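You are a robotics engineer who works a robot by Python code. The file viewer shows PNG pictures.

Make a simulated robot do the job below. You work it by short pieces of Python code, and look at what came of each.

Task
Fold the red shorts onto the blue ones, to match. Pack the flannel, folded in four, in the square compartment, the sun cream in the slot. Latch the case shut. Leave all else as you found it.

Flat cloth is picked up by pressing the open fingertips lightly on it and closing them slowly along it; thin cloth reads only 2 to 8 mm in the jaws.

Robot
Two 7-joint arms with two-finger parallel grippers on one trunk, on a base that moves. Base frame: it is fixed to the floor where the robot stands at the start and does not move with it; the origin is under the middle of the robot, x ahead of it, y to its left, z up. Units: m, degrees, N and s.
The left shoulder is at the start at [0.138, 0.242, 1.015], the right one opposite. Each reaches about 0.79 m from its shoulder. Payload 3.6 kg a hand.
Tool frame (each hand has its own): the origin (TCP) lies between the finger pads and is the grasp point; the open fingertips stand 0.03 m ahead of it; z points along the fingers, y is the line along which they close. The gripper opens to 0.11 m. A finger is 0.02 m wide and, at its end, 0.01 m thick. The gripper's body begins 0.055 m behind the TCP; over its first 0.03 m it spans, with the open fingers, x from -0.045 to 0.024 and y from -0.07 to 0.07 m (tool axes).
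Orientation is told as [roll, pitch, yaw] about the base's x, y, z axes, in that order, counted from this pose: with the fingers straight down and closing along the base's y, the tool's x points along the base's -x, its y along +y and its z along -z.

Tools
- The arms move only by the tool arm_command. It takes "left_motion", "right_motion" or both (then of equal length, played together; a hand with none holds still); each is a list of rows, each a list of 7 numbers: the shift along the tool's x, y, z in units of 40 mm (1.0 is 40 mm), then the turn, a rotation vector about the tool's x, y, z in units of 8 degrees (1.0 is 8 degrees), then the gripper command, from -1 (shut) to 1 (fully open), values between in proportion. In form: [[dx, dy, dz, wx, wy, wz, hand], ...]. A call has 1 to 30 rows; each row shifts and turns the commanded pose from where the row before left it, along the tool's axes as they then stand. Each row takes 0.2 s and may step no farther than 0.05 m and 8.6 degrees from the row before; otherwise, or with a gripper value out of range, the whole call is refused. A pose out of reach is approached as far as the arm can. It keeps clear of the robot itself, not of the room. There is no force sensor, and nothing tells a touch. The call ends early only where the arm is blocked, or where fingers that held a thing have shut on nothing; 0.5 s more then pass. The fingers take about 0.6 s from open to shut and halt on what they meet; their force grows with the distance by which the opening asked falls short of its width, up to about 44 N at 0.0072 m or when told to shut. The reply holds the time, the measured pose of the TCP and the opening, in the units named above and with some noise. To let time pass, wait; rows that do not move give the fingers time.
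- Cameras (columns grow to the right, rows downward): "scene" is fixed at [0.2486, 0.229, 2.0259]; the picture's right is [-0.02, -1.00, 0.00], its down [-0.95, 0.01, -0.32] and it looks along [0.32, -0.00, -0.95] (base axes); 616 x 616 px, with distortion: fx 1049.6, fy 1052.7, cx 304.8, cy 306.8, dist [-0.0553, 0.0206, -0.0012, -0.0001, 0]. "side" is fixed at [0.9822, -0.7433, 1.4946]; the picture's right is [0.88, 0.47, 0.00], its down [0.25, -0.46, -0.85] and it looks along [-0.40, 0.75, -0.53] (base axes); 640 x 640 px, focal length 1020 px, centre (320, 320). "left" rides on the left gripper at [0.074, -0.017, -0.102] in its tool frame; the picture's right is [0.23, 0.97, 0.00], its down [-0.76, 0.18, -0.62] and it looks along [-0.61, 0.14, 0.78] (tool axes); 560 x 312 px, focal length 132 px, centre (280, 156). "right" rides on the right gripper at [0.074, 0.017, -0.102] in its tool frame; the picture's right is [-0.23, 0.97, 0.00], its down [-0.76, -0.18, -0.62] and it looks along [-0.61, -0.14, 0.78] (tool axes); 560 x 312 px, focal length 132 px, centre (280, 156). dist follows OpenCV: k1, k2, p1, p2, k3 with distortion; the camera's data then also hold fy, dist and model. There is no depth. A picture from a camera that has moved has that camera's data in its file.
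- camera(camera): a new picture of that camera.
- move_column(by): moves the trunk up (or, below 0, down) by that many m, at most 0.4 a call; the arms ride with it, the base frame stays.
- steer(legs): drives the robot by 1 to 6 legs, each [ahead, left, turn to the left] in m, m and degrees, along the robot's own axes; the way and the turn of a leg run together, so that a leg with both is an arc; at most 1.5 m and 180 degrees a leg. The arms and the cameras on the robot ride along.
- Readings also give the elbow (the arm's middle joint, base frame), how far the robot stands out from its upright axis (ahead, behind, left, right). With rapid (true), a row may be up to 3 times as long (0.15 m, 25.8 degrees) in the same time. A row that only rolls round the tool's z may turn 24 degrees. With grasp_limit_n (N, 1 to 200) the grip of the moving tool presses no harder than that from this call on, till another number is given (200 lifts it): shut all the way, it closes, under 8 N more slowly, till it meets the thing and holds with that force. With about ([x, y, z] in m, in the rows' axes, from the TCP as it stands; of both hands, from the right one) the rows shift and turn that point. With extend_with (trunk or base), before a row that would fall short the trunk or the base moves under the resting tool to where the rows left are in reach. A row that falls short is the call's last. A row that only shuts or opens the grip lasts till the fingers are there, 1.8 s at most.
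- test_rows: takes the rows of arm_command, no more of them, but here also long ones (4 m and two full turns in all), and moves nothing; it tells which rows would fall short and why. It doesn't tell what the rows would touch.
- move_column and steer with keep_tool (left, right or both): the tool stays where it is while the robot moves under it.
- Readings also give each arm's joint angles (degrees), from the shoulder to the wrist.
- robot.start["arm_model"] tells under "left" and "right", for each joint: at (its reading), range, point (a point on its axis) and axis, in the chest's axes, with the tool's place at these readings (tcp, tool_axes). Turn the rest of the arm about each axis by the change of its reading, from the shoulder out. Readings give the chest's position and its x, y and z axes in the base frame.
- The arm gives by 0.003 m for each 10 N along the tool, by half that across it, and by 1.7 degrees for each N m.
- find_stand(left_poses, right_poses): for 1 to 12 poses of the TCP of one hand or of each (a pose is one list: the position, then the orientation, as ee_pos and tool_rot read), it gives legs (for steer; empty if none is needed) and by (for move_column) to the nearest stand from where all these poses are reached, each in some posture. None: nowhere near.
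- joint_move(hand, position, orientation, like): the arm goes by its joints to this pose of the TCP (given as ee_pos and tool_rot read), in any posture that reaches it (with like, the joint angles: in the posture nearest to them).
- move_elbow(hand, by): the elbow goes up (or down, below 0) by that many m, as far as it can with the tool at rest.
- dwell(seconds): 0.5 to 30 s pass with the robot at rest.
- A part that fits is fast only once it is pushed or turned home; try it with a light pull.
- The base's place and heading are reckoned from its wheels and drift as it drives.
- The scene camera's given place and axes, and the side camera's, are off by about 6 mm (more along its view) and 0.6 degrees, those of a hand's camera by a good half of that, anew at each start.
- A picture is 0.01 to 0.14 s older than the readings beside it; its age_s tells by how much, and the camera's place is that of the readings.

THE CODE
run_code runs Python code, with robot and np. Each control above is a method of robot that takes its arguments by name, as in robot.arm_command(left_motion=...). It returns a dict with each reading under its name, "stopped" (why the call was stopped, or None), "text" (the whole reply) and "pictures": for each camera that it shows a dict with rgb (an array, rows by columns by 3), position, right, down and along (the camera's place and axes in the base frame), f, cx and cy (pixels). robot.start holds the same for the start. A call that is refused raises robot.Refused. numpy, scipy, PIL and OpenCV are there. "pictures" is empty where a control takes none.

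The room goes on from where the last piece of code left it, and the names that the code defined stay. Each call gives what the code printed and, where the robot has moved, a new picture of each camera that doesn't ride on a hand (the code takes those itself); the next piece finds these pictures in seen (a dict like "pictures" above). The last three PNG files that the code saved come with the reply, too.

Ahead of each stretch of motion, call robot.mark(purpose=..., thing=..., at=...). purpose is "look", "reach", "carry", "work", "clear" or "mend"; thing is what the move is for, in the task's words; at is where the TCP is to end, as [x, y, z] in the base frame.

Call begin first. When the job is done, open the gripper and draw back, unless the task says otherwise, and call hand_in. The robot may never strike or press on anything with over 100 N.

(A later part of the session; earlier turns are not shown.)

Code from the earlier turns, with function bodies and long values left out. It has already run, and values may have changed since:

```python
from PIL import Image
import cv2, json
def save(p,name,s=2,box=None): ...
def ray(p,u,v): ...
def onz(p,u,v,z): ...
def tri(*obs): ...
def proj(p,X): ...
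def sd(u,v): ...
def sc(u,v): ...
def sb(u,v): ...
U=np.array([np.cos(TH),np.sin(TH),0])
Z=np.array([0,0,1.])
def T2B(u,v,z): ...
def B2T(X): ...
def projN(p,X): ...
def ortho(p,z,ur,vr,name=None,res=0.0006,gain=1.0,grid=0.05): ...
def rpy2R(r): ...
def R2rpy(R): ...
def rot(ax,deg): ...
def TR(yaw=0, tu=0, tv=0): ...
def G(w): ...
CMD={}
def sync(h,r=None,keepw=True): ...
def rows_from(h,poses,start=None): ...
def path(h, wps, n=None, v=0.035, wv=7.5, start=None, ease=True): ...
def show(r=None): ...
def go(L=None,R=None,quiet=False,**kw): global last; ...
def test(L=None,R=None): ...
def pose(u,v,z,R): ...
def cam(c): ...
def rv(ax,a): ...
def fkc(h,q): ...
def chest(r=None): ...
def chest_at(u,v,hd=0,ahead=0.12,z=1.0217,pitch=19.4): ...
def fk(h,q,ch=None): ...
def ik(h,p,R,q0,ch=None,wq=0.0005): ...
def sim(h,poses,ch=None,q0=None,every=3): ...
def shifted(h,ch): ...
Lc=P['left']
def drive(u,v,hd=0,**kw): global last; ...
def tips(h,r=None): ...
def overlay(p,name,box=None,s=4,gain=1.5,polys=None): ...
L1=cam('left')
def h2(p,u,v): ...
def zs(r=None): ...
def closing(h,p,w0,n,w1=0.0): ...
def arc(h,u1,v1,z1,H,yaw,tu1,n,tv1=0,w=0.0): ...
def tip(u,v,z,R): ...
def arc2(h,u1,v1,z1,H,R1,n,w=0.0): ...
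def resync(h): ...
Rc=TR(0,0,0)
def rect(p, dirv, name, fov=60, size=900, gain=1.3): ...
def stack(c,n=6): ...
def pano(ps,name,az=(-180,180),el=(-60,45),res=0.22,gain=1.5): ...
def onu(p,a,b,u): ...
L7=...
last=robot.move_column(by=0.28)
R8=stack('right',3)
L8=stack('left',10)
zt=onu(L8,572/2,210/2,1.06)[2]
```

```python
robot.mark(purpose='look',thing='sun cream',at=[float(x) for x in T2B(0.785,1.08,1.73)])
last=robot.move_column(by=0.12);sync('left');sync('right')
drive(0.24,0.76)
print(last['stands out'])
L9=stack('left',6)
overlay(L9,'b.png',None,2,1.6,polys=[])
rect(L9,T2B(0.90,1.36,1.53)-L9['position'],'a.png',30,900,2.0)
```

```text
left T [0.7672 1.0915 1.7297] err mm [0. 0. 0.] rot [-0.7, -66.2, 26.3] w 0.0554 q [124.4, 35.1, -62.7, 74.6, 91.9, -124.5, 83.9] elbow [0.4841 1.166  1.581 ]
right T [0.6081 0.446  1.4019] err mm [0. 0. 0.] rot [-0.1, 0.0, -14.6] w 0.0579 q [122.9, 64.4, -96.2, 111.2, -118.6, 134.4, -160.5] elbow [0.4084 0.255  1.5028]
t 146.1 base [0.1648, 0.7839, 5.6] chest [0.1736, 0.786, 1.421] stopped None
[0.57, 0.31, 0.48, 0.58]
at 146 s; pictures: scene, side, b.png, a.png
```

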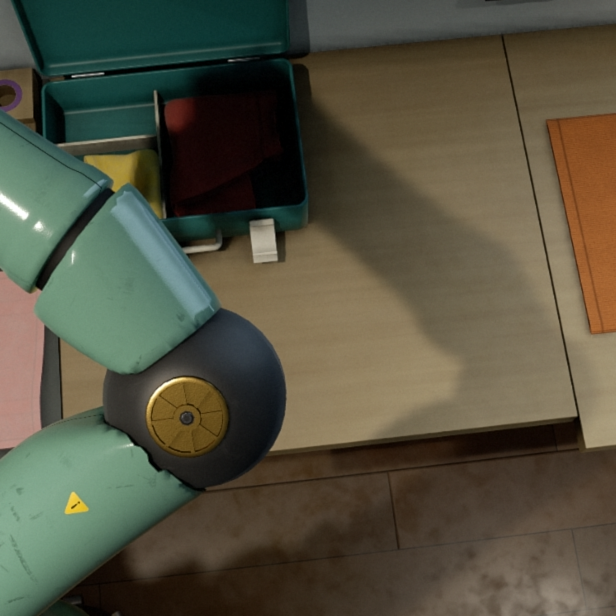

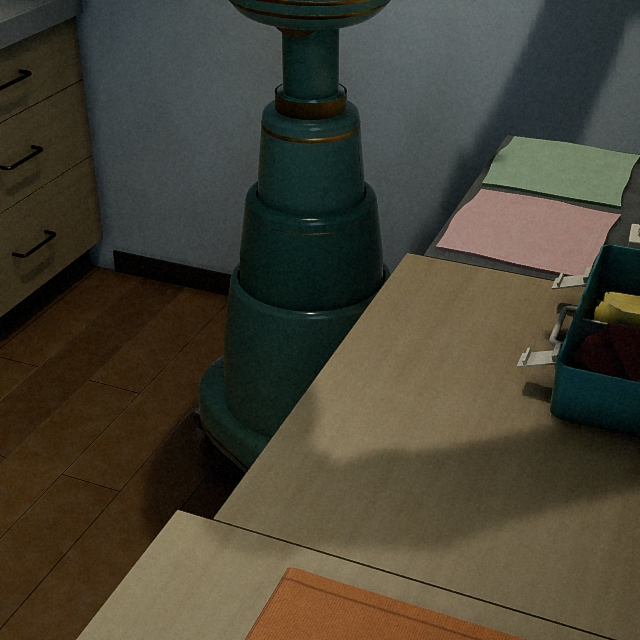

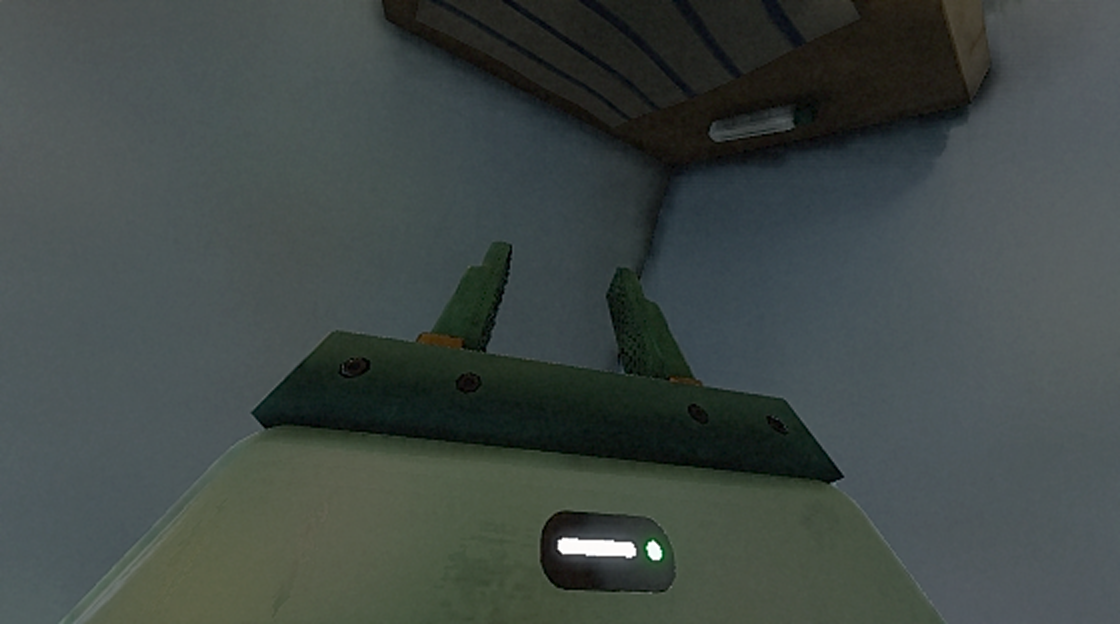

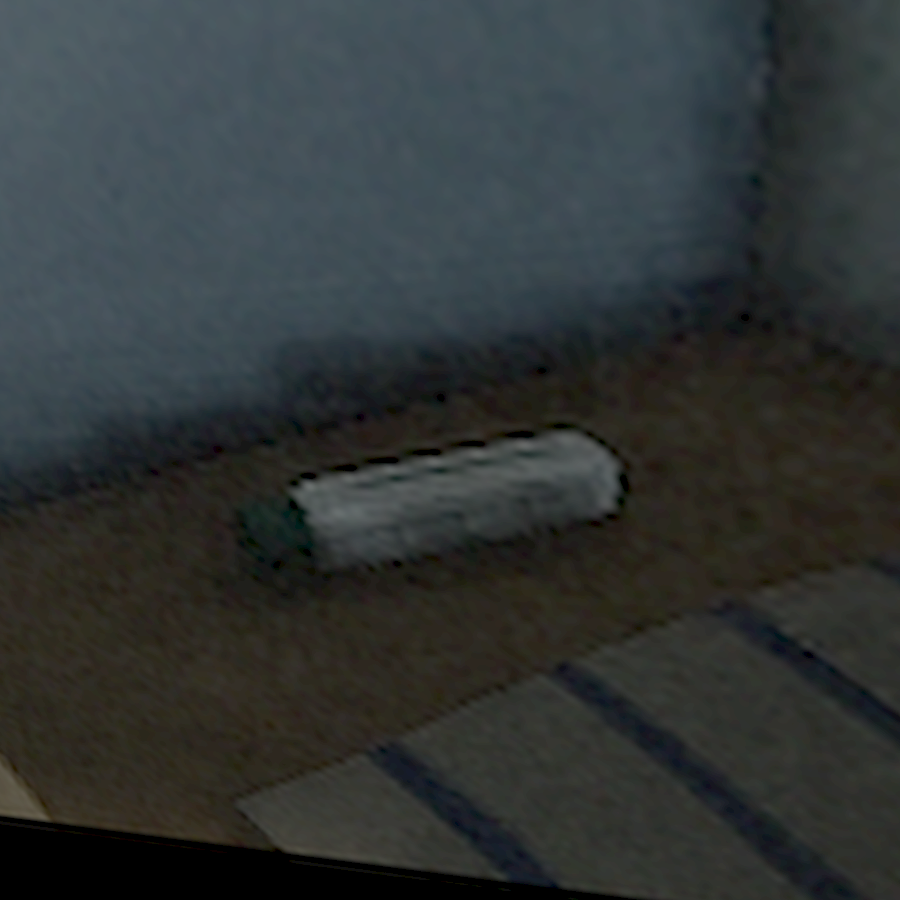

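```python
for k,o in {'tail':(h2(L9,709,133),h2(L8,767,267)),'cap':(h2(L9,812,114),h2(L8,841,274)),'neck':(h2(L9,796,118),h2(L8,828,273))}.items():
    X,e=tri(*o);print(k,B2T(X),np.round(e,4))
for k,(a,b) in dict(fl=(968,104),bl=(668,172),br=(385,20),tail=(709,133),cap=(812,114),cl1=(860,20),cl2=(617,128)).items(): print(k,B2T(onz(L9,a/2,b/2,1.519)),B2T(onz(L9,a/2,b/2,1.53)))
ortho(L9,1.522,(0.70,1.10),(1.05,1.48),'a.png',res=0.0004,gain=2.2)
print(last['chest axes'],last['trunk travel left (down, up)'])
for yaw,tu in((0,45),(30,45),(0,20),(30,20),(0,0)):
    r=robot.find_stand(left_poses=[pose(0.90,1.345,1.55,rot(Z,yaw)@TR(0,tu,0))]);print(yaw,tu,r['text'])
```

```text
tail [0.9189 1.316  1.5367] [0.0008 0.0008]
cap [0.8309 1.3466 1.53  ] [0.0007 0.0007]
neck [0.8448 1.3455 1.5306] [0.0006 0.0006]
fl [0.7557 1.4167 1.519 ] [0.7498 1.3936 1.53  ]
bl [1.0966 1.4371 1.519 ] [1.0703 1.4128 1.53  ]
br [1.0608 0.9734 1.519 ] [1.0366 0.9769 1.53  ]
tail [0.9455 1.3472 1.519 ] [0.9282 1.3283 1.53  ]
cap [0.843  1.3683 1.519 ] [0.8319 1.3481 1.53  ]
cl1 [0.7829 1.2709 1.519 ] [0.7754 1.2565 1.53  ]
cl2 [1.0393 1.2643 1.519 ] [1.0164 1.2504 1.53  ]
[[0.9947, 0.1009, -0.0187], [-0.1009, 0.9949, -0.0009], [0.0186, 0.0028, 0.9998]] [-0.534, 0.229]
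0 45 legs: [[0.075, 0.0, 0.0], [0.0, 0.0, -30.0]]
by: 0.2
30 45 legs: [[0.075, 0.0, 0.0], [0.0, 0.0, -15.0]]
by: 0.2
0 20 legs: [[0.075, 0.0, 0.0], [0.0, 0.0, -30.0]]
by: 0.2
30 20 legs: [[0.075, 0.0, 0.0], [0.0, 0.0, -30.0]]
by: 0.2
0 0 legs: None
by: None
at 146 s; pictures: scene, side, a.png
```

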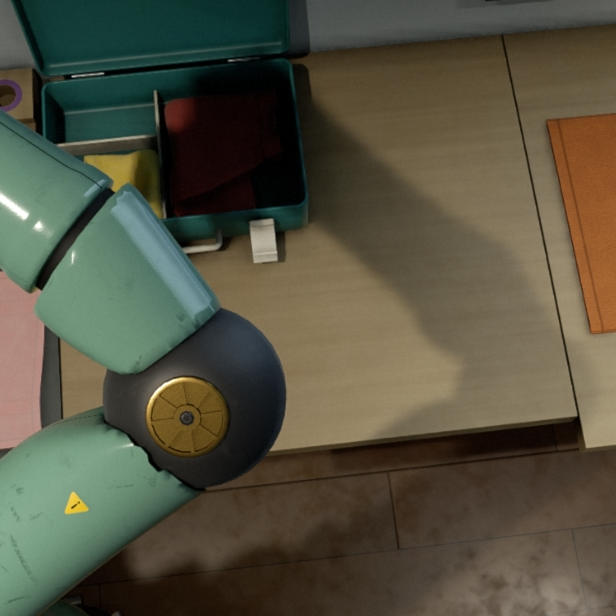

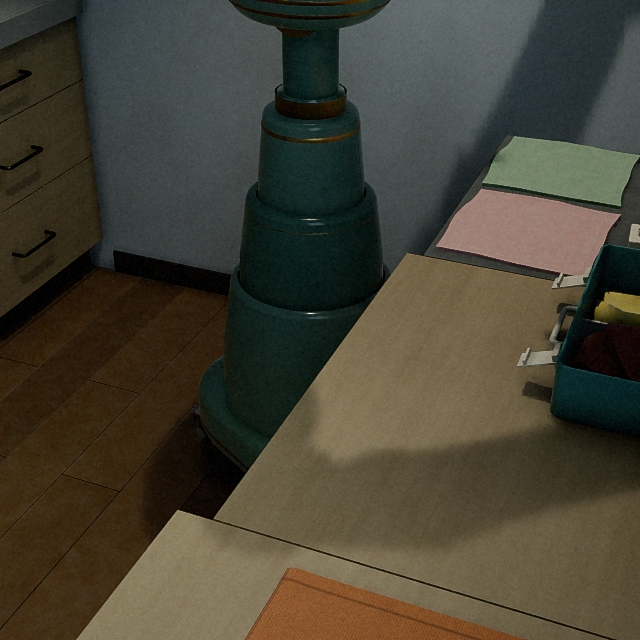

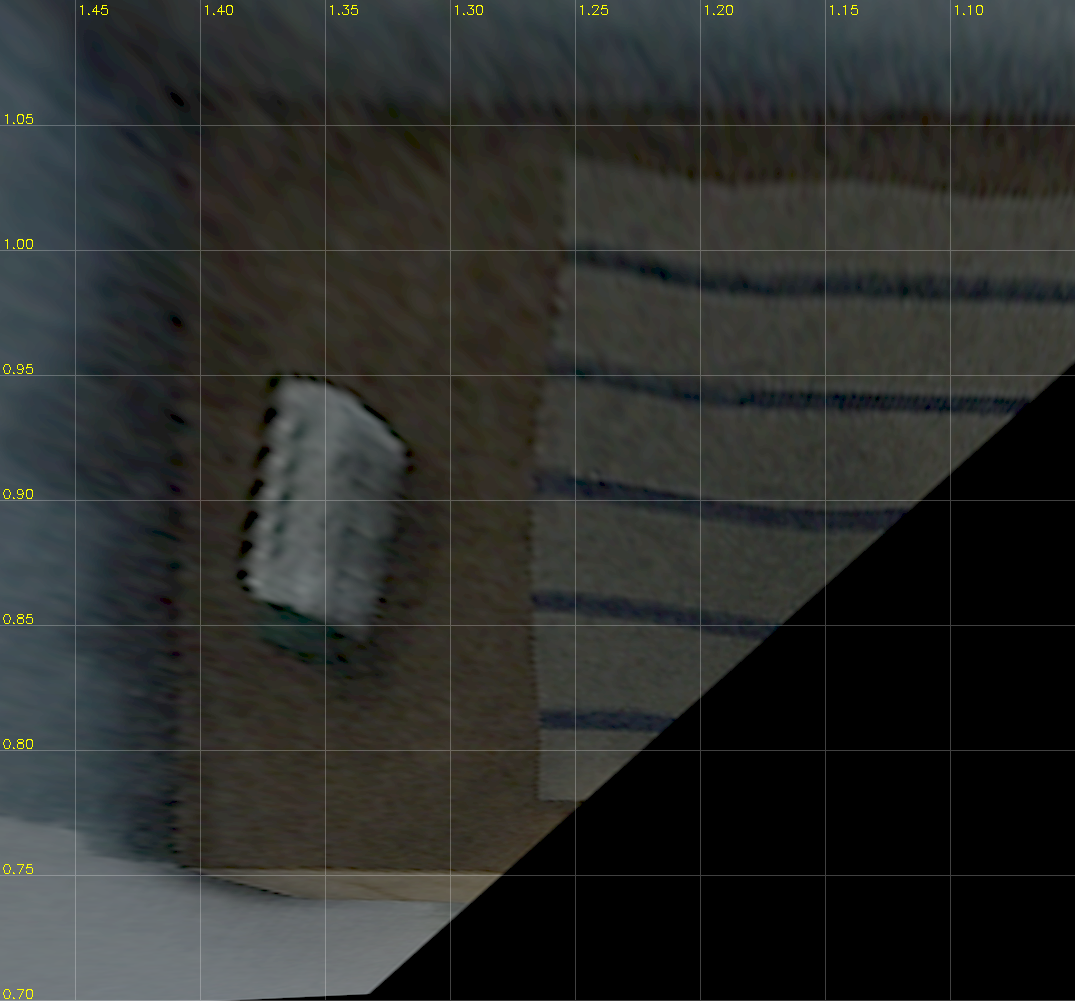

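```python
bx,by,bh=last['robot x, y, heading'];b=B2T([bx,by,0]);print(b)
ch=chest_at(b[0],b[1],-22,ahead=0.007,z=1.62,pitch=1)
q,e,a=ik('left',CMD['left'][0],CMD['left'][1],last['left_joint angles'],ch);print(q,e)
def from_cam(c,R): return T2B(*c)-R@np.array([0.074,-0.017,-0.102])
Rk=rot(Z,35)@TR(0,40,0)
pk=from_cam((0.815,1.235,1.645),Rk);print(B2T(pk))
Lq=path('left',[(pk,Rk,.05)],v=0.03)
q2=sim('left',Lq,ch,q)
Rg=rot(U,8)@rot(Z,-8)@TR(0,30,0)
sim('left',path('left',[(tip(.865,1.335,1.57,Rg),Rg,.05),(tip(.875,1.338,1.525,Rg),Rg,.05)],start=Lq[-1]),ch,q2)
```

```text
[0.2392 0.7645 0.    ]
[ 114.7934   86.7816  -71.9224  127.9517   96.8643 -130.0305  109.2833] 5.783084258634546e-07
[0.9054 1.319  1.6144]
0 [0.7738 1.1022 1.7243] [ 114.   88.  -72.  126.   95. -128.  107.] err 0.0 0.0 elb [0.5  1.25 1.64]
3 [0.8129 1.1666 1.6916] [ 111.   91.  -75.  114.   90. -116.   94.] err 0.0 0.0 elb [0.49 1.26 1.63]
6 [0.852 1.231 1.659] [ 109.   90.  -78.   97.   87. -107.   83.] err 0.0 0.0 elb [0.49 1.26 1.63]
9 [0.8911 1.2954 1.6264] [ 107.   84.  -79.   73.   86. -100.   70.] err 0.0 0.0 elb [0.52 1.24 1.64]
11 [0.9054 1.319  1.6144] [107.  80. -79.  62.  86. -97.  63.] err 0.0 0.0 elb [0.54 1.23 1.65]
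0 [0.8962 1.3201 1.6144] [107.  82. -79.  64.  88. -98.  61.] err 0.0 0.0 elb [0.53 1.24 1.64]
3 [0.8606 1.3265 1.6104] [ 108.   89.  -77.   69.   98. -101.   41.] err 0.0 0.0 elb [0.5  1.26 1.64]
6 [0.8502 1.3325 1.599 ] [ 109.   89.  -77.   62.  108. -105.   18.] err 0.0 0.0 elb [0.5  1.26 1.64]
9 [0.8601 1.3365 1.551 ] [104.  90. -82.  61. 109. -94.   9.] err 0.0 0.0 elb [0.5  1.26 1.63]
at 146 s; pictures: none, as the robot has not moved
```

```python
robot.mark(purpose='look',thing='sun cream',at=[float(x) for x in pk])
last=robot.move_column(by=0.19,keep_tool='left');sync('left');sync('right');show()
last=robot.steer(legs=[[0,0,-22]],keep_tool='left');sync('left');sync('right');show()
Lq=path('left',[(pk,Rk,.05)],v=0.03)
sim('left',Lq);t=test(Lq)
```

```text
left T [0.7671 1.0899 1.7292] err mm [0. 0. 0.] rot [-0.9, -66.0, 26.5] w 0.0554 q [102.9, 52.9, -68.1, 108.8, 82.8, -115.4, 100.7] elbow [0.4609 1.2395 1.6659]
right T [0.6081 0.4444 1.5913] err mm [0. 0. 0.] rot [-0.1, 0.0, -14.7] w 0.0579 q [123.8, 63.4, -98.9, 109.6, -117.2, 132.7, -160.4] elbow [0.4035 0.2574 1.6971]
t 149.4 base [0.1648, 0.7837, 5.6] chest [0.1672, 0.784, 1.6088] stopped None
left T [0.7654 1.0911 1.7299] err mm [0. 0. 0.] rot [-0.6, -66.2, 26.1] w 0.0554 q [107.4, 84.0, -63.7, 126.0, 98.4, -132.8, 109.6] elbow [0.5101 1.2489 1.6391]
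right T [0.4626 0.3311 1.5917] err mm [0. 0. 0.] rot [-0.1, 0.0, -36.5] w 0.0579 q [123.8, 63.4, -98.9, 109.6, -117.2, 132.7, -160.4] elbow [0.2033 0.2336 1.6971]
t 153.0 base [0.1668, 0.7844, -15.9] chest [0.1669, 0.7837, 1.6088] stopped None
0 [0.772  1.1018 1.7245] [ 107.   85.  -64.  124.   97. -130.  107.] err 0.0 0.0 elb [0.51 1.25 1.64]
3 [0.8116 1.1663 1.6918] [ 103.   89.  -67.  112.   91. -118.   94.] err 0.0 0.0 elb [0.49 1.26 1.63]
6 [0.8512 1.2309 1.6591] [ 101.   88.  -69.   95.   88. -109.   82.] err 0.0 0.0 elb [0.5  1.26 1.63]
9 [0.8909 1.2954 1.6264] [ 100.   81.  -69.   71.   86. -103.   69.] err 0.0 0.0 elb [0.53 1.24 1.63]
11 [0.9054 1.319  1.6144] [ 100.   77.  -69.   59.   84. -100.   62.] err 0.0 0.0 elb [0.55 1.22 1.64]
every row is in reach
at 153 s; pictures: scene, side
```

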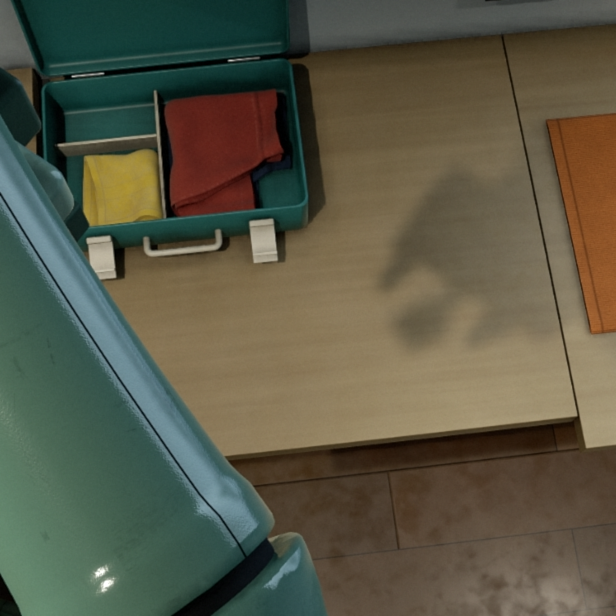

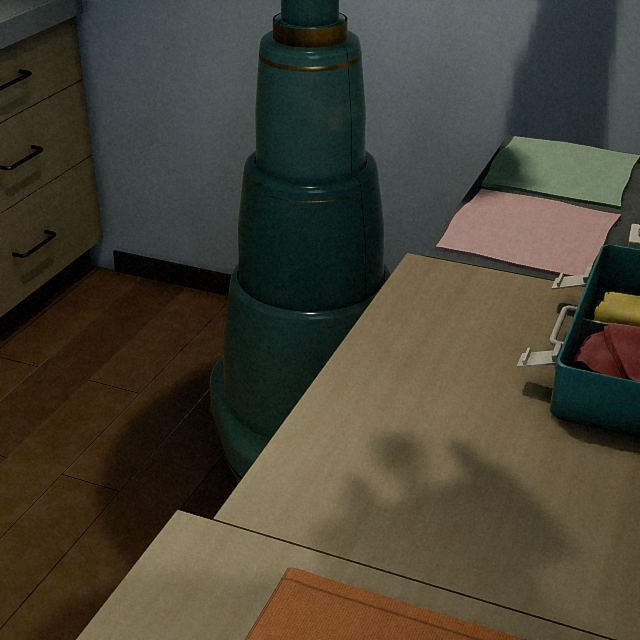

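```python
go(Lq)
L10=stack('left',10)
overlay(L10,'b.png',None,2,1.6,polys=[])
im=ortho(L10,1.54,(0.80,0.96),(1.29,1.39),None,res=0.00015,gain=1.0,grid=0)
im=np.rot90(im).astype(float);im=np.clip((im-np.percentile(im,2))/(np.percentile(im,99.8)-np.percentile(im,2)),0,1)*255
Image.fromarray(np.vstack([im,im[::-1,::-1]]).astype(np.uint8)).save('a.png')
R10=stack('right',3);overlay(R10,'c.png',None,2,1.5,polys=[])
```

```text
left T [0.9051 1.3189 1.6149] err mm [-0.3 -0.1  0.5] rot [0.3, -40.0, 40.4] w 0.0493 q [96.5, 76.6, -64.3, 59.3, 83.0, -101.5, 62.5] elbow [0.5468 1.2233 1.633 ]
right T [0.4629 0.3311 1.5917] err mm [ 0.3 -0.   0. ] rot [-0.1, 0.0, -36.5] w 0.0579 q [123.8, 63.4, -98.9, 109.6, -117.2, 132.7, -160.4] elbow [0.2033 0.2336 1.6971]
t 156.0 base [0.1668, 0.7844, -15.9] chest [0.167, 0.7836, 1.6088] stopped None
at 156 s; pictures: scene, side, b.png, a.png, c.png
```

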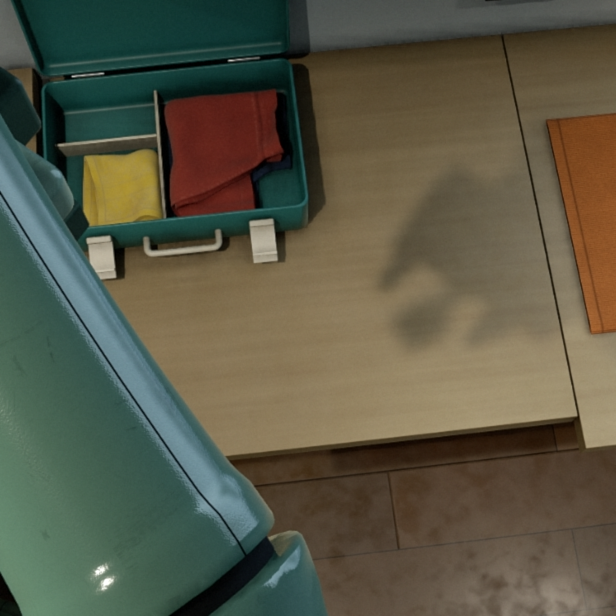

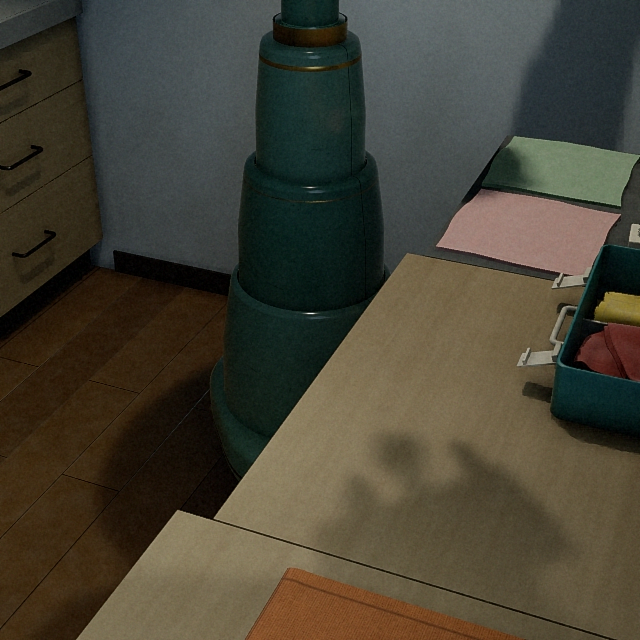

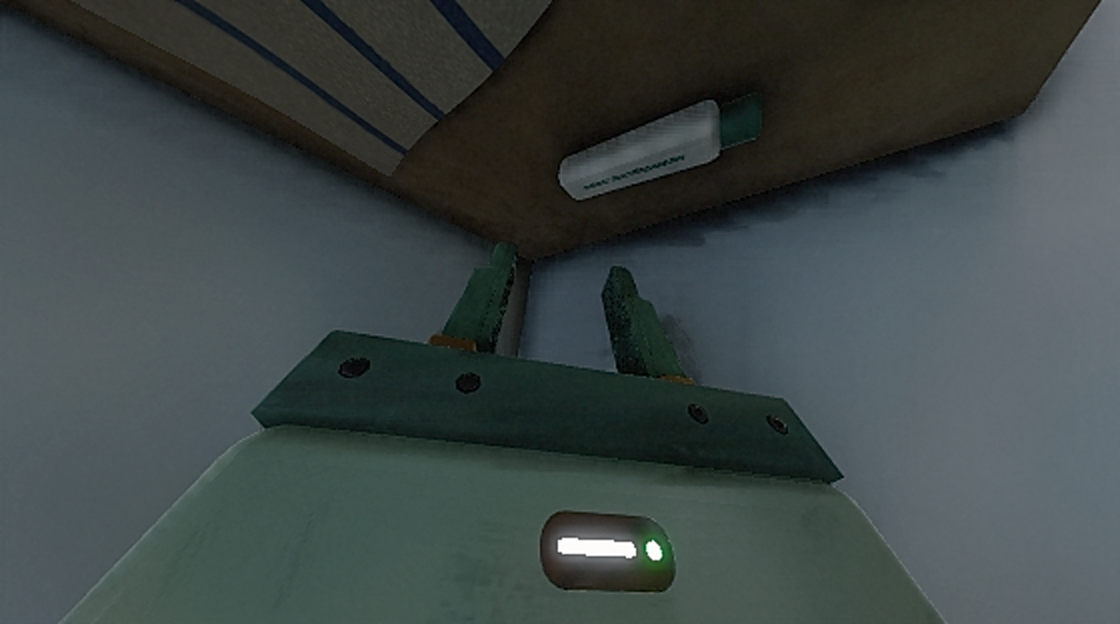

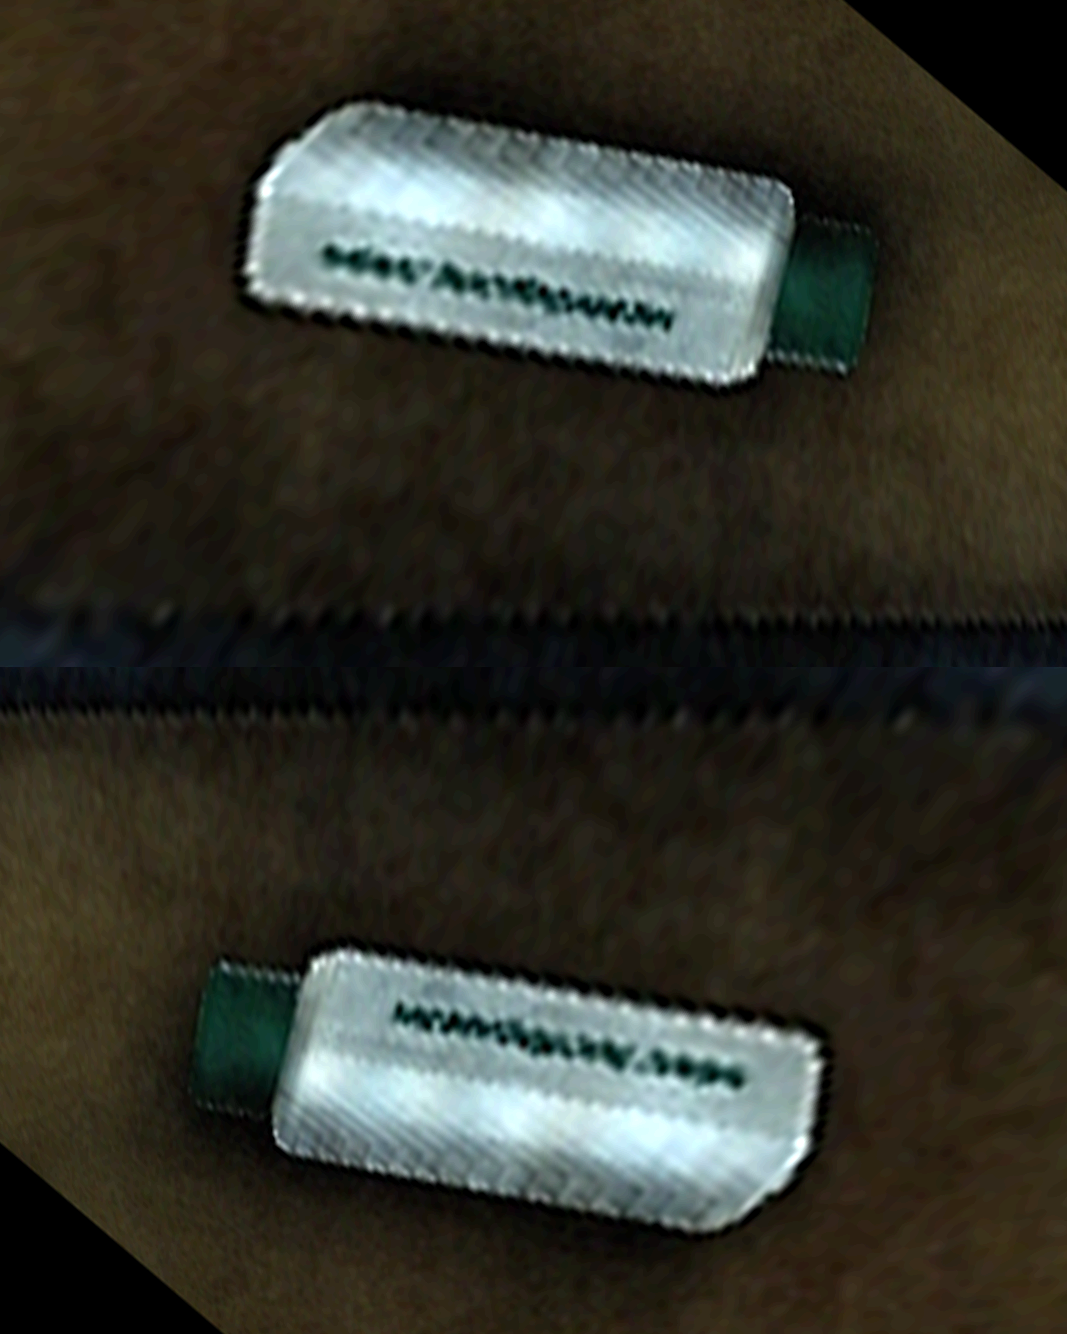

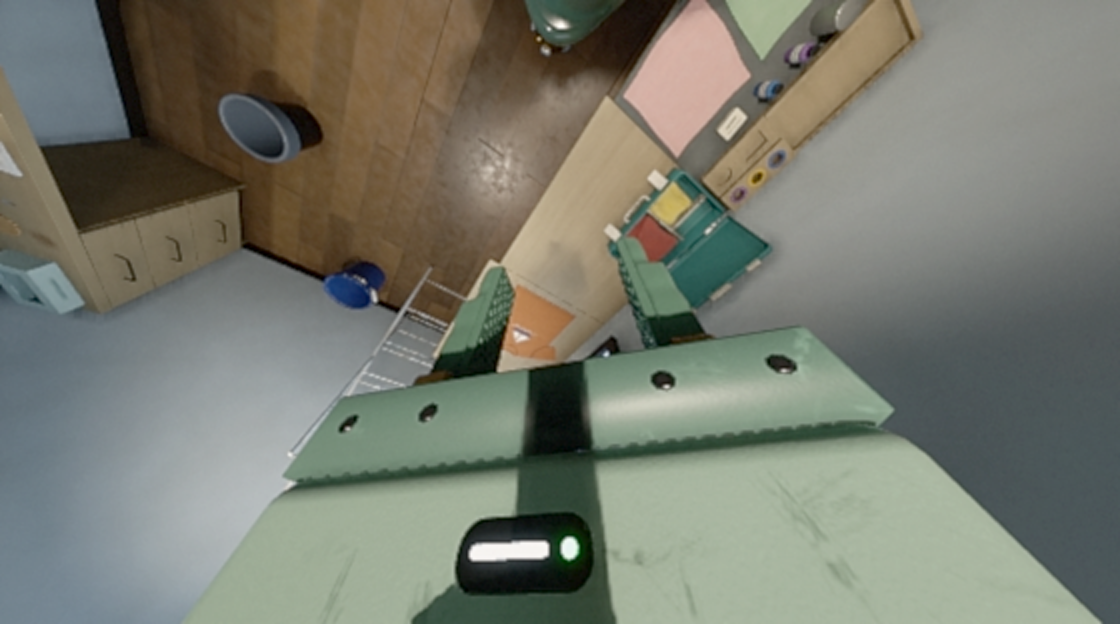

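```python
from PIL import ImageDraw, ImageFont
import glob
print(glob.glob('/usr/share/fonts/**/*.ttf',recursive=True)[:10])
L10=stack('left',30)
a=onz(L10,583/2,188/2,1.543);b=onz(L10,685/2,157/2,1.543);print(B2T(a),B2T(b),np.linalg.norm(a-b))
ex=(b-a)/np.linalg.norm(b-a);ey=np.cross(ex,Z)
res=0.00006
xs=np.arange(-0.006,np.linalg.norm(a-b)+0.006,res);ys=np.arange(-0.006,0.006,res)
xx,yy=np.meshgrid(xs,ys);X=a+xx[...,None]*ex+yy[...,None]*ey
u,v=projN(L10,X);g=L10['rgb'][...,0].astype(np.float32)
st=cv2.remap(g,u.astype(np.float32),v.astype(np.float32),cv2.INTER_LANCZOS4)
def nrm(s): return np.clip((s-np.percentile(s,0.5))/(np.percentile(s,90)-np.percentile(s,0.5)),0,1)*255
sb_=cv2.GaussianBlur(st,(0,0),5)
Image.fromarray(np.vstack([nrm(st),nrm(sb_),nrm(st)[::-1,::-1],nrm(sb_)[::-1,::-1]]).astype(np.uint8)).save('a.png')
save(np.clip(L10['rgb']*2.2,0,255).astype(np.uint8),'b.png',12,(275,45,385,105))
```

```text
[]
[0.9095 1.3257 1.543 ] [0.8575 1.3362 1.543 ] 0.05308374723887044
at 156 s; pictures: a.png, b.png
```

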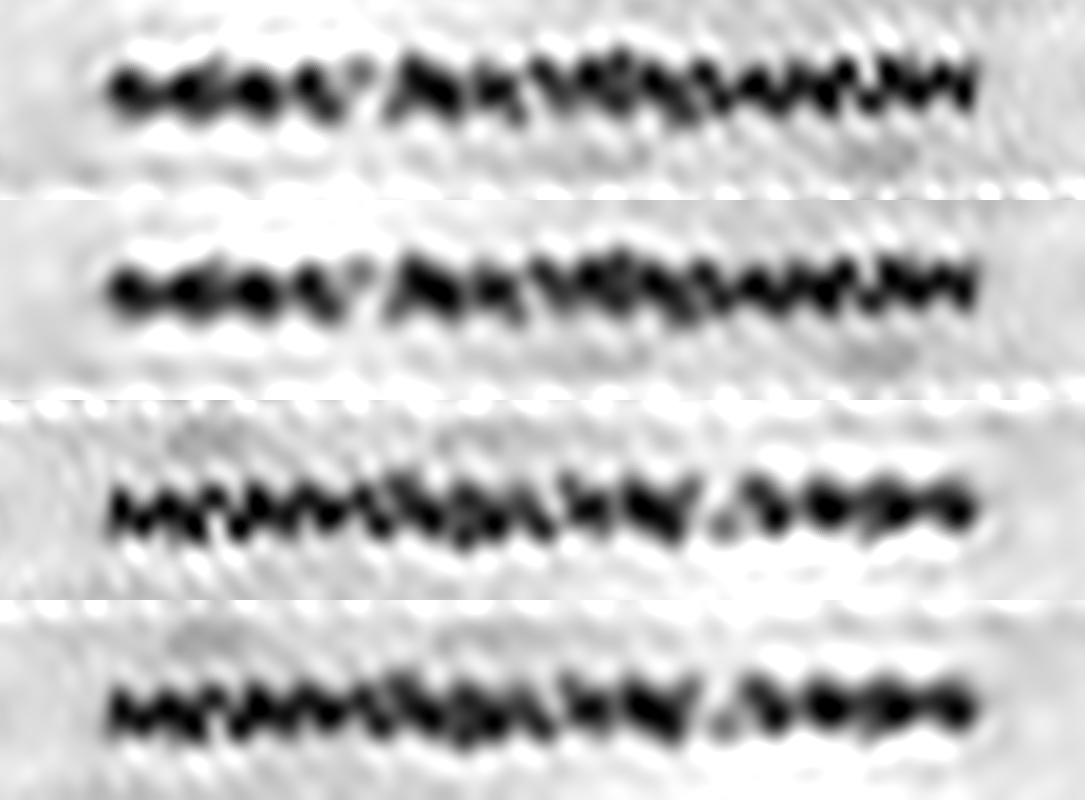

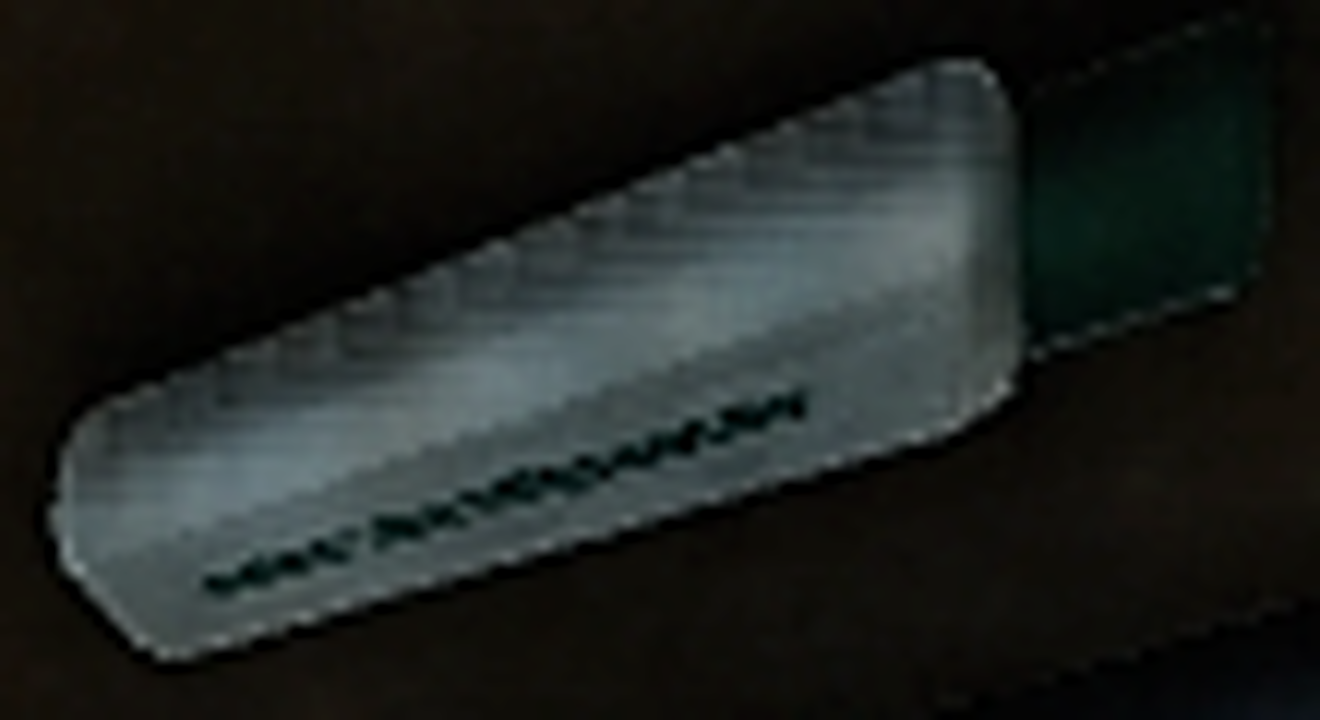

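```python
a=ortho(L8,1.247,(0.72,1.09),(0.95,1.45),None,res=0.0006,gain=3.0)
Image.fromarray(a).save('a.png')
Image.fromarray(np.vstack([rect(L7,T2B(0.92,1.2,1.25)-L7['position'],None,50,1200,2.6)[450:750]])).save('b.png')
ortho(R10,0.78,(0.3,1.2),(-1.0,1.2),'c.png',res=0.0016,gain=1.3,grid=0.2)
```

```text
at 156 s; pictures: a.png, b.png, c.png
```

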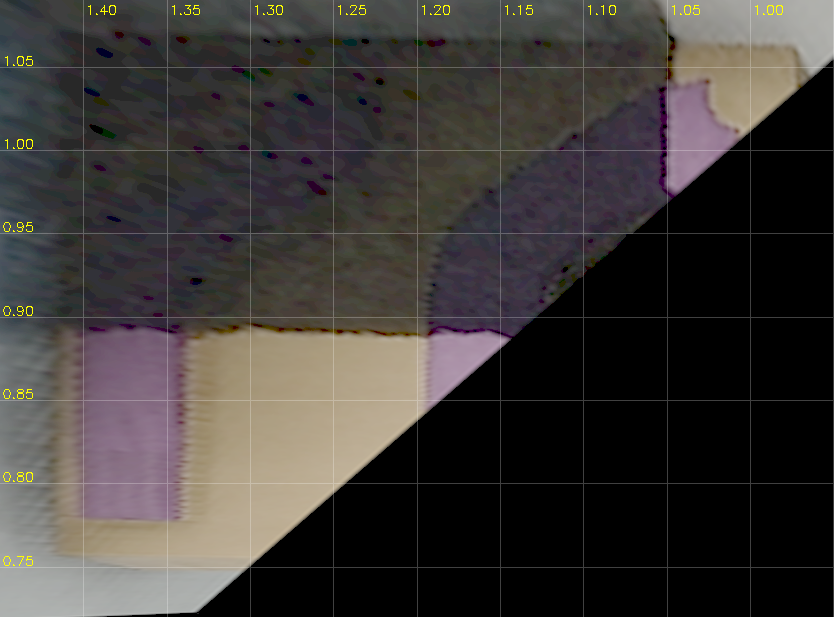

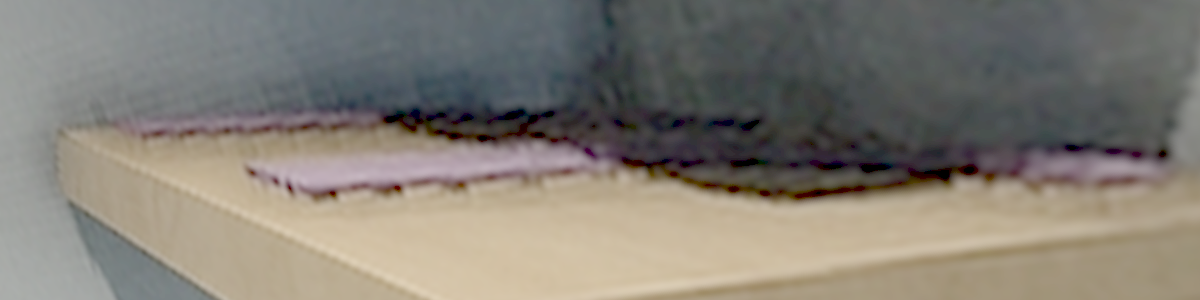

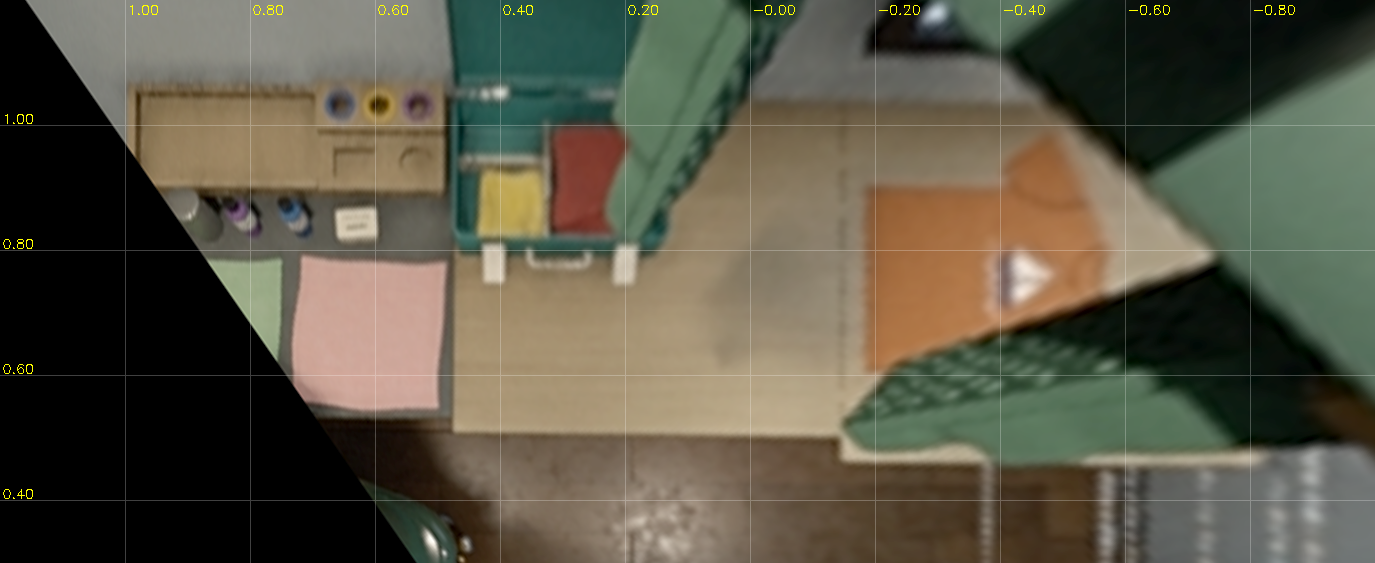

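```python
import sys,os,subprocess
fs=subprocess.run("find / -iname '*.ttf' -o -iname '*.otf' 2>/dev/null | head -40",shell=True,capture_output=True,text=True).stdout
print(fs)
font=ImageFont.load_default(size=80)
def render(t,stroke):
    im=Image.new('L',(1600,200),0);ImageDraw.Draw(im).text((20,40),t,255,font=font,stroke_width=stroke,stroke_fill=255)
    g=np.array(im);ys,xs=np.nonzero(g>128);return g[ys.min():ys.max()+1,xs.min():xs.max()+1].astype(np.float32)/255
x0,x1,y0,y1=287,347,72,100
obs=L10['rgb'][y0:y1,x0:x1,0].astype(np.float32)
SS=4
uu,vv=np.meshgrid((np.arange((x1-x0)*SS)+.5)/SS-.5+x0,(np.arange((y1-y0)*SS)+.5)/SS-.5+y0)
d=L10['right']*((uu-L10['cx'])/L10['f'])[...,None]+L10['down']*((vv-L10['cy'])/L10['f'])[...,None]+L10['along']
Xp=L10['position']+d*((1.543-L10['position'][2])/d[...,2])[...,None]
a=onz(L10,583/2,188/2,1.543);b=onz(L10,685/2,157/2,1.543);Ln=np.linalg.norm(a-b)
sx=(Xp-a)@ex;sy=(Xp-a)@ey
m=(np.abs(sy[SS//2::SS,SS//2::SS]+0.0006)<0.0034)&(sx[SS//2::SS,SS//2::SS]>-0.003)&(sx[SS//2::SS,SS//2::SS]<Ln+0.003)
from scipy.optimize import minimize
def score(g,flip):
    if flip: g=g[::-1,::-1]
    def f(p):
        s0,s1,ya,yb,hh=p*1e-3;s1+=Ln
        tx=(sx-s0)/(s1-s0);ty=(sy-(ya+(yb-ya)*tx))/hh+.5
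        r=cv2.remap(g,(tx*g.shape[1]).astype(np.float32),(ty*g.shape[0]).astype(np.float32),cv2.INTER_LINEAR,borderValue=0)
        r=cv2.resize(r,obs.shape[::-1],interpolation=cv2.INTER_AREA)
        return np.corrcoef(r[m],obs[m])[0,1] if r[m].std()>0 else 0
    return -min(minimize(f,np.array([s,e,-.6,-.6,3.3]),method='Powell',options=dict(xtol=.02,ftol=1e-3,maxfev=300)).fun for s,e in((0.5,-0.5),(0,0)))
for t in ['MINT TOOTHPASTE','Mint Toothpaste','mint toothpaste','SUN CREAM SPF 30','SUN CREAM SPF 50','SUN CREAM SPF30','SUN CREAM','Sun Cream SPF 30','SUNSCREEN SPF50','SOLA SUN CREAM','KIDS SUN CREAM','MILD SUNSCREEN','HAND CREAM 30 ML']:
    g=cv2.GaussianBlur(render(t,2),(0,0),2);print(t,round(score(g,0),3),round(score(g,1),3))
```

```text
MINT TOOTHPASTE 0.771 0.706
Mint Toothpaste 0.848 0.741
mint toothpaste 0.845 0.747
SUN CREAM SPF 30 0.744 0.718
SUN CREAM SPF 50 0.749 0.719
SUN CREAM SPF30 0.773 0.721
SUN CREAM 0.725 0.706
Sun Cream SPF 30 0.732 0.701
SUNSCREEN SPF50 0.77 0.792
SOLA SUN CREAM 0.746 0.704
KIDS SUN CREAM 0.763 0.74
MILD SUNSCREEN 0.792 0.745
HAND CREAM 30 ML 0.768 0.768
at 156 s; pictures: none, as the robot has not moved
```

```python
robot.mark(purpose='look',thing='sun cream',at=[float(x) for x in T2B(0.76,0.76,1.62)])
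Rk=rot(Z,-35)@TR(0,52,0)
Lq=path('left',[(T2B(.85,1.18,1.66),rot(Z,18)@TR(0,45,0),.055),(T2B(.76,.78,1.62),Rk,.06)],v=0.04)
sim('left',Lq);t=test(Lq)
if 'every row' in t['text']:
    go(Lq)
    L11=stack('left',4)
    overlay(L11,'b.png',None,2,1.4,polys=[])
    pano([L11],'a.png',az=(-110,60),el=(-65,25),res=0.12)
```

```text
0 [0.8983 1.3032 1.6218] [  96.   78.  -64.   65.   85. -103.   65.] err 0.0 0.0 elb [0.54 1.23 1.63]
3 [0.8585 1.2065 1.6576] [  98.   84.  -63.   90.   96. -113.   76.] err 0.0 0.0 elb [0.51 1.25 1.63]
6 [0.8285 1.1051 1.6597] [  98.   84.  -63.  107.  102. -112.   81.] err 0.0 0.0 elb [0.51 1.25 1.63]
9 [0.8011 1.0012 1.6561] [  98.   79.  -63.  118.  105. -108.   84.] err 0.0 0.0 elb [0.53 1.23 1.63]
12 [0.7777 0.8943 1.6447] [  96.   69.  -64.  124.  101. -103.   85.] err 0.0 0.0 elb [0.57 1.2  1.64]
15 [0.7616 0.7931 1.6236] [ 92.  57. -65. 124.  94. -97.  83.] err 0.0 0.0 elb [0.62 1.14 1.63]
16 [0.76 0.78 1.62] [ 92.  55. -65. 123.  92. -96.  82.] err 0.0 0.0 elb [0.62 1.13 1.63]
every row is in reach
left T [0.7603 0.7795 1.6192] err mm [ 0.3 -0.5 -0.8] rot [0.5, -52.0, -29.7] w 0.0582 q [93.7, 55.7, -67.9, 123.5, 91.9, -94.7, 82.5] elbow [0.6205 1.1348 1.633 ]
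right T [0.463  0.3311 1.5916] err mm [ 0.4 -0.  -0.1] rot [-0.1, 0.0, -36.5] w 0.0579 q [123.8, 63.3, -98.9, 109.6, -117.2, 132.7, -160.4] elbow [0.2043 0.2334 1.6979]
t 159.9 base [0.1668, 0.7844, -15.9] chest [0.1671, 0.7835, 1.609] stopped None
at 160 s; pictures: scene, side, b.png, a.png
```

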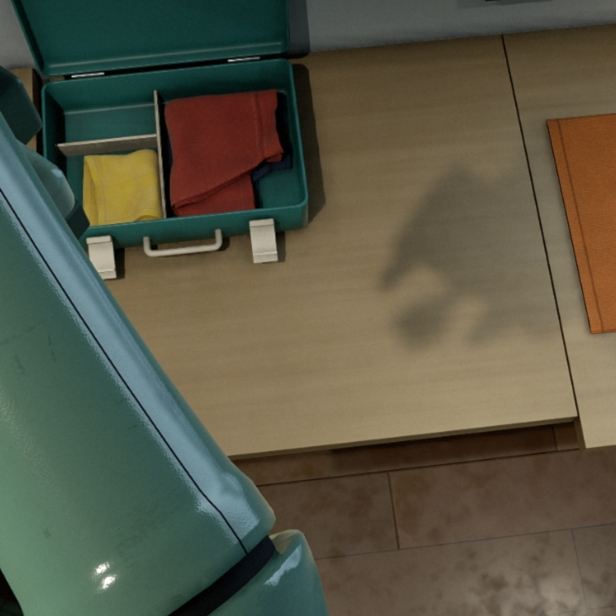

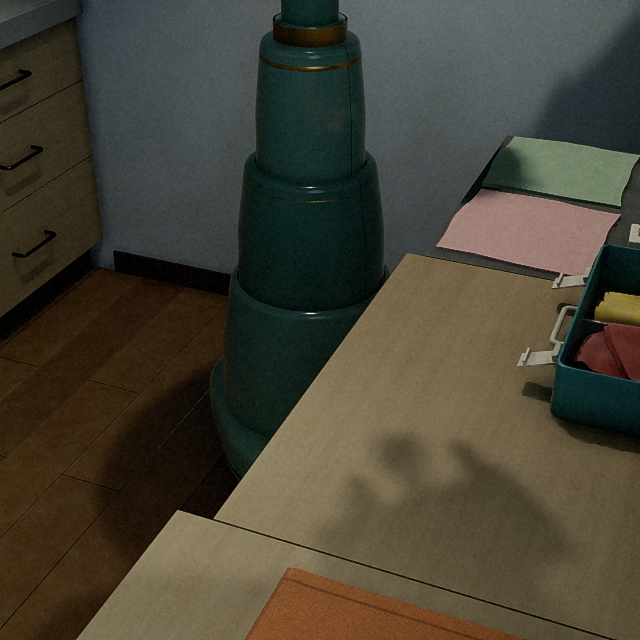

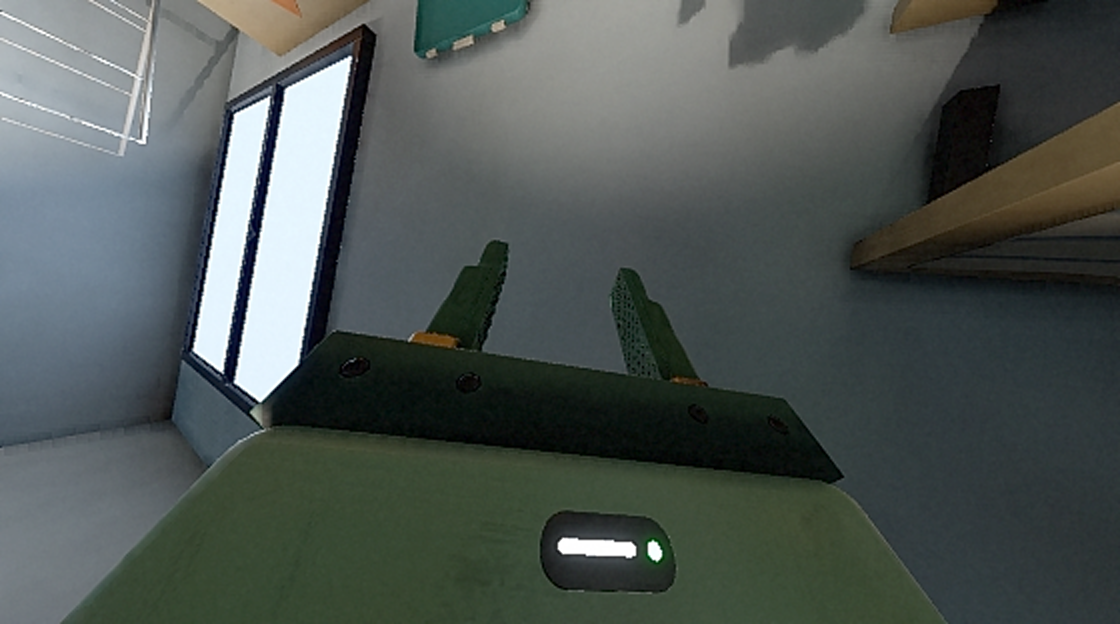

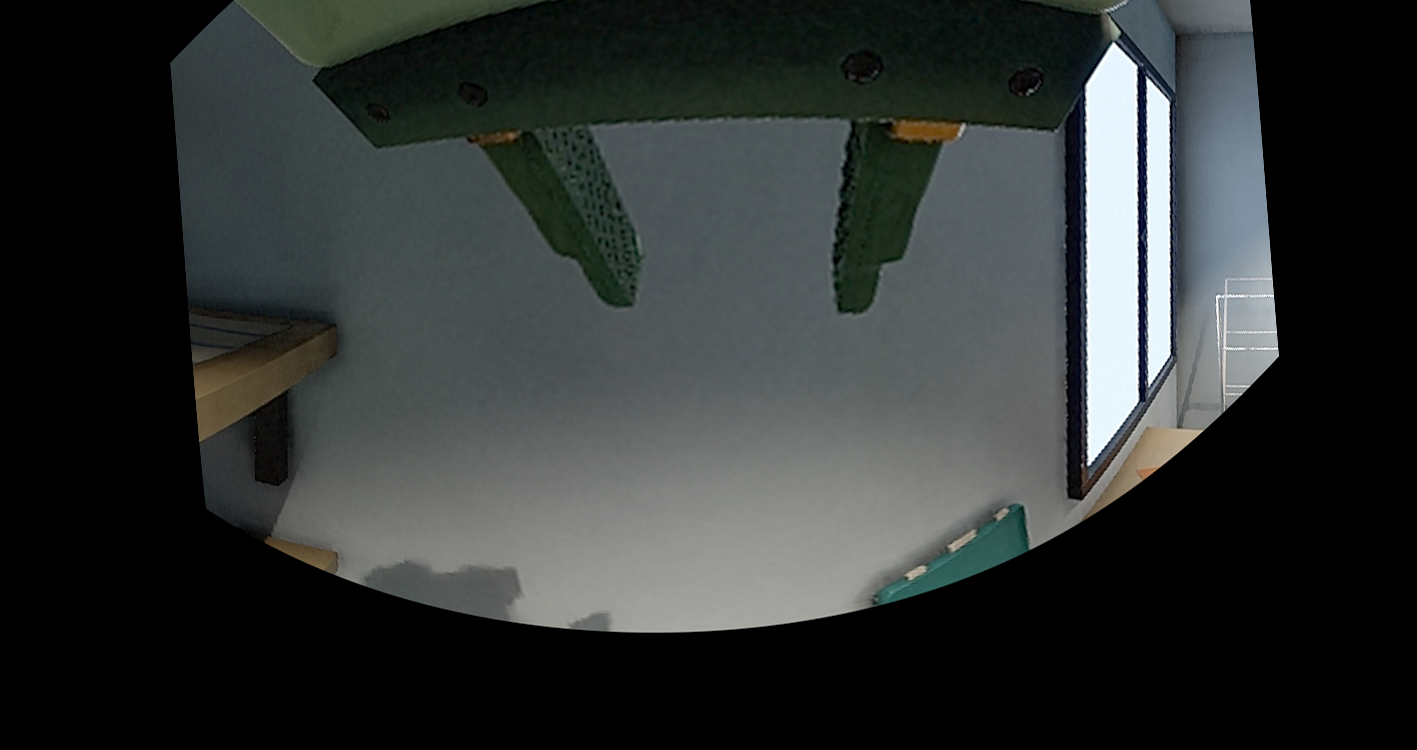

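```python
def drive_n(u,v,hd,n,**kw):
    global last
    x,y,h=last['robot x, y, heading'];t=(T2B(u,v,0)[:2]-np.array([x,y]))/n;dh=hd/n;legs=[]
    for i in range(n):
        a=np.radians(h+dh*(i+.5));c,s=np.cos(a),np.sin(a);k=1/np.sinc(np.radians(dh)/2/np.pi)
        legs.append([float(k*(c*t[0]+s*t[1])),float(k*(-s*t[0]+c*t[1])),float(dh)])
    last=robot.steer(legs=legs,**kw);sync('left');sync('right');show();return last
robot.mark(purpose='look',thing='sun cream',at=[float(x) for x in T2B(-0.37,0.15,1.62)])
drive_n(0.12,0.38,-152,2)
L12=stack('left',6);R12=stack('right',4)
overlay(L12,'b.png',None,2,1.4,polys=[]);overlay(R12,'c.png',None,2,1.4,polys=[])
pano([L12],'a.png',az=(100,260),el=(-52,15),res=0.11)
```

```text
left T [-0.3313  0.1142  1.6201] err mm [0. 0. 0.] rot [0.4, -52.1, 178.6] w 0.0582 q [93.7, 55.7, -67.8, 123.4, 91.9, -94.7, 82.5] elbow [-0.0407 -0.1316  1.633 ]
right T [-0.2819  0.6503  1.5919] err mm [0. 0. 0.] rot [-0.1, -0.1, 171.8] w 0.0579 q [123.8, 63.4, -98.9, 109.6, -117.2, 132.7, -160.4] elbow [-0.1001  0.8595  1.698 ]
t 166.9 base [0.0823, 0.3856, -167.8] chest [0.0819, 0.3836, 1.6089] stopped None
at 167 s; pictures: scene, side, b.png, c.png, a.png
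```

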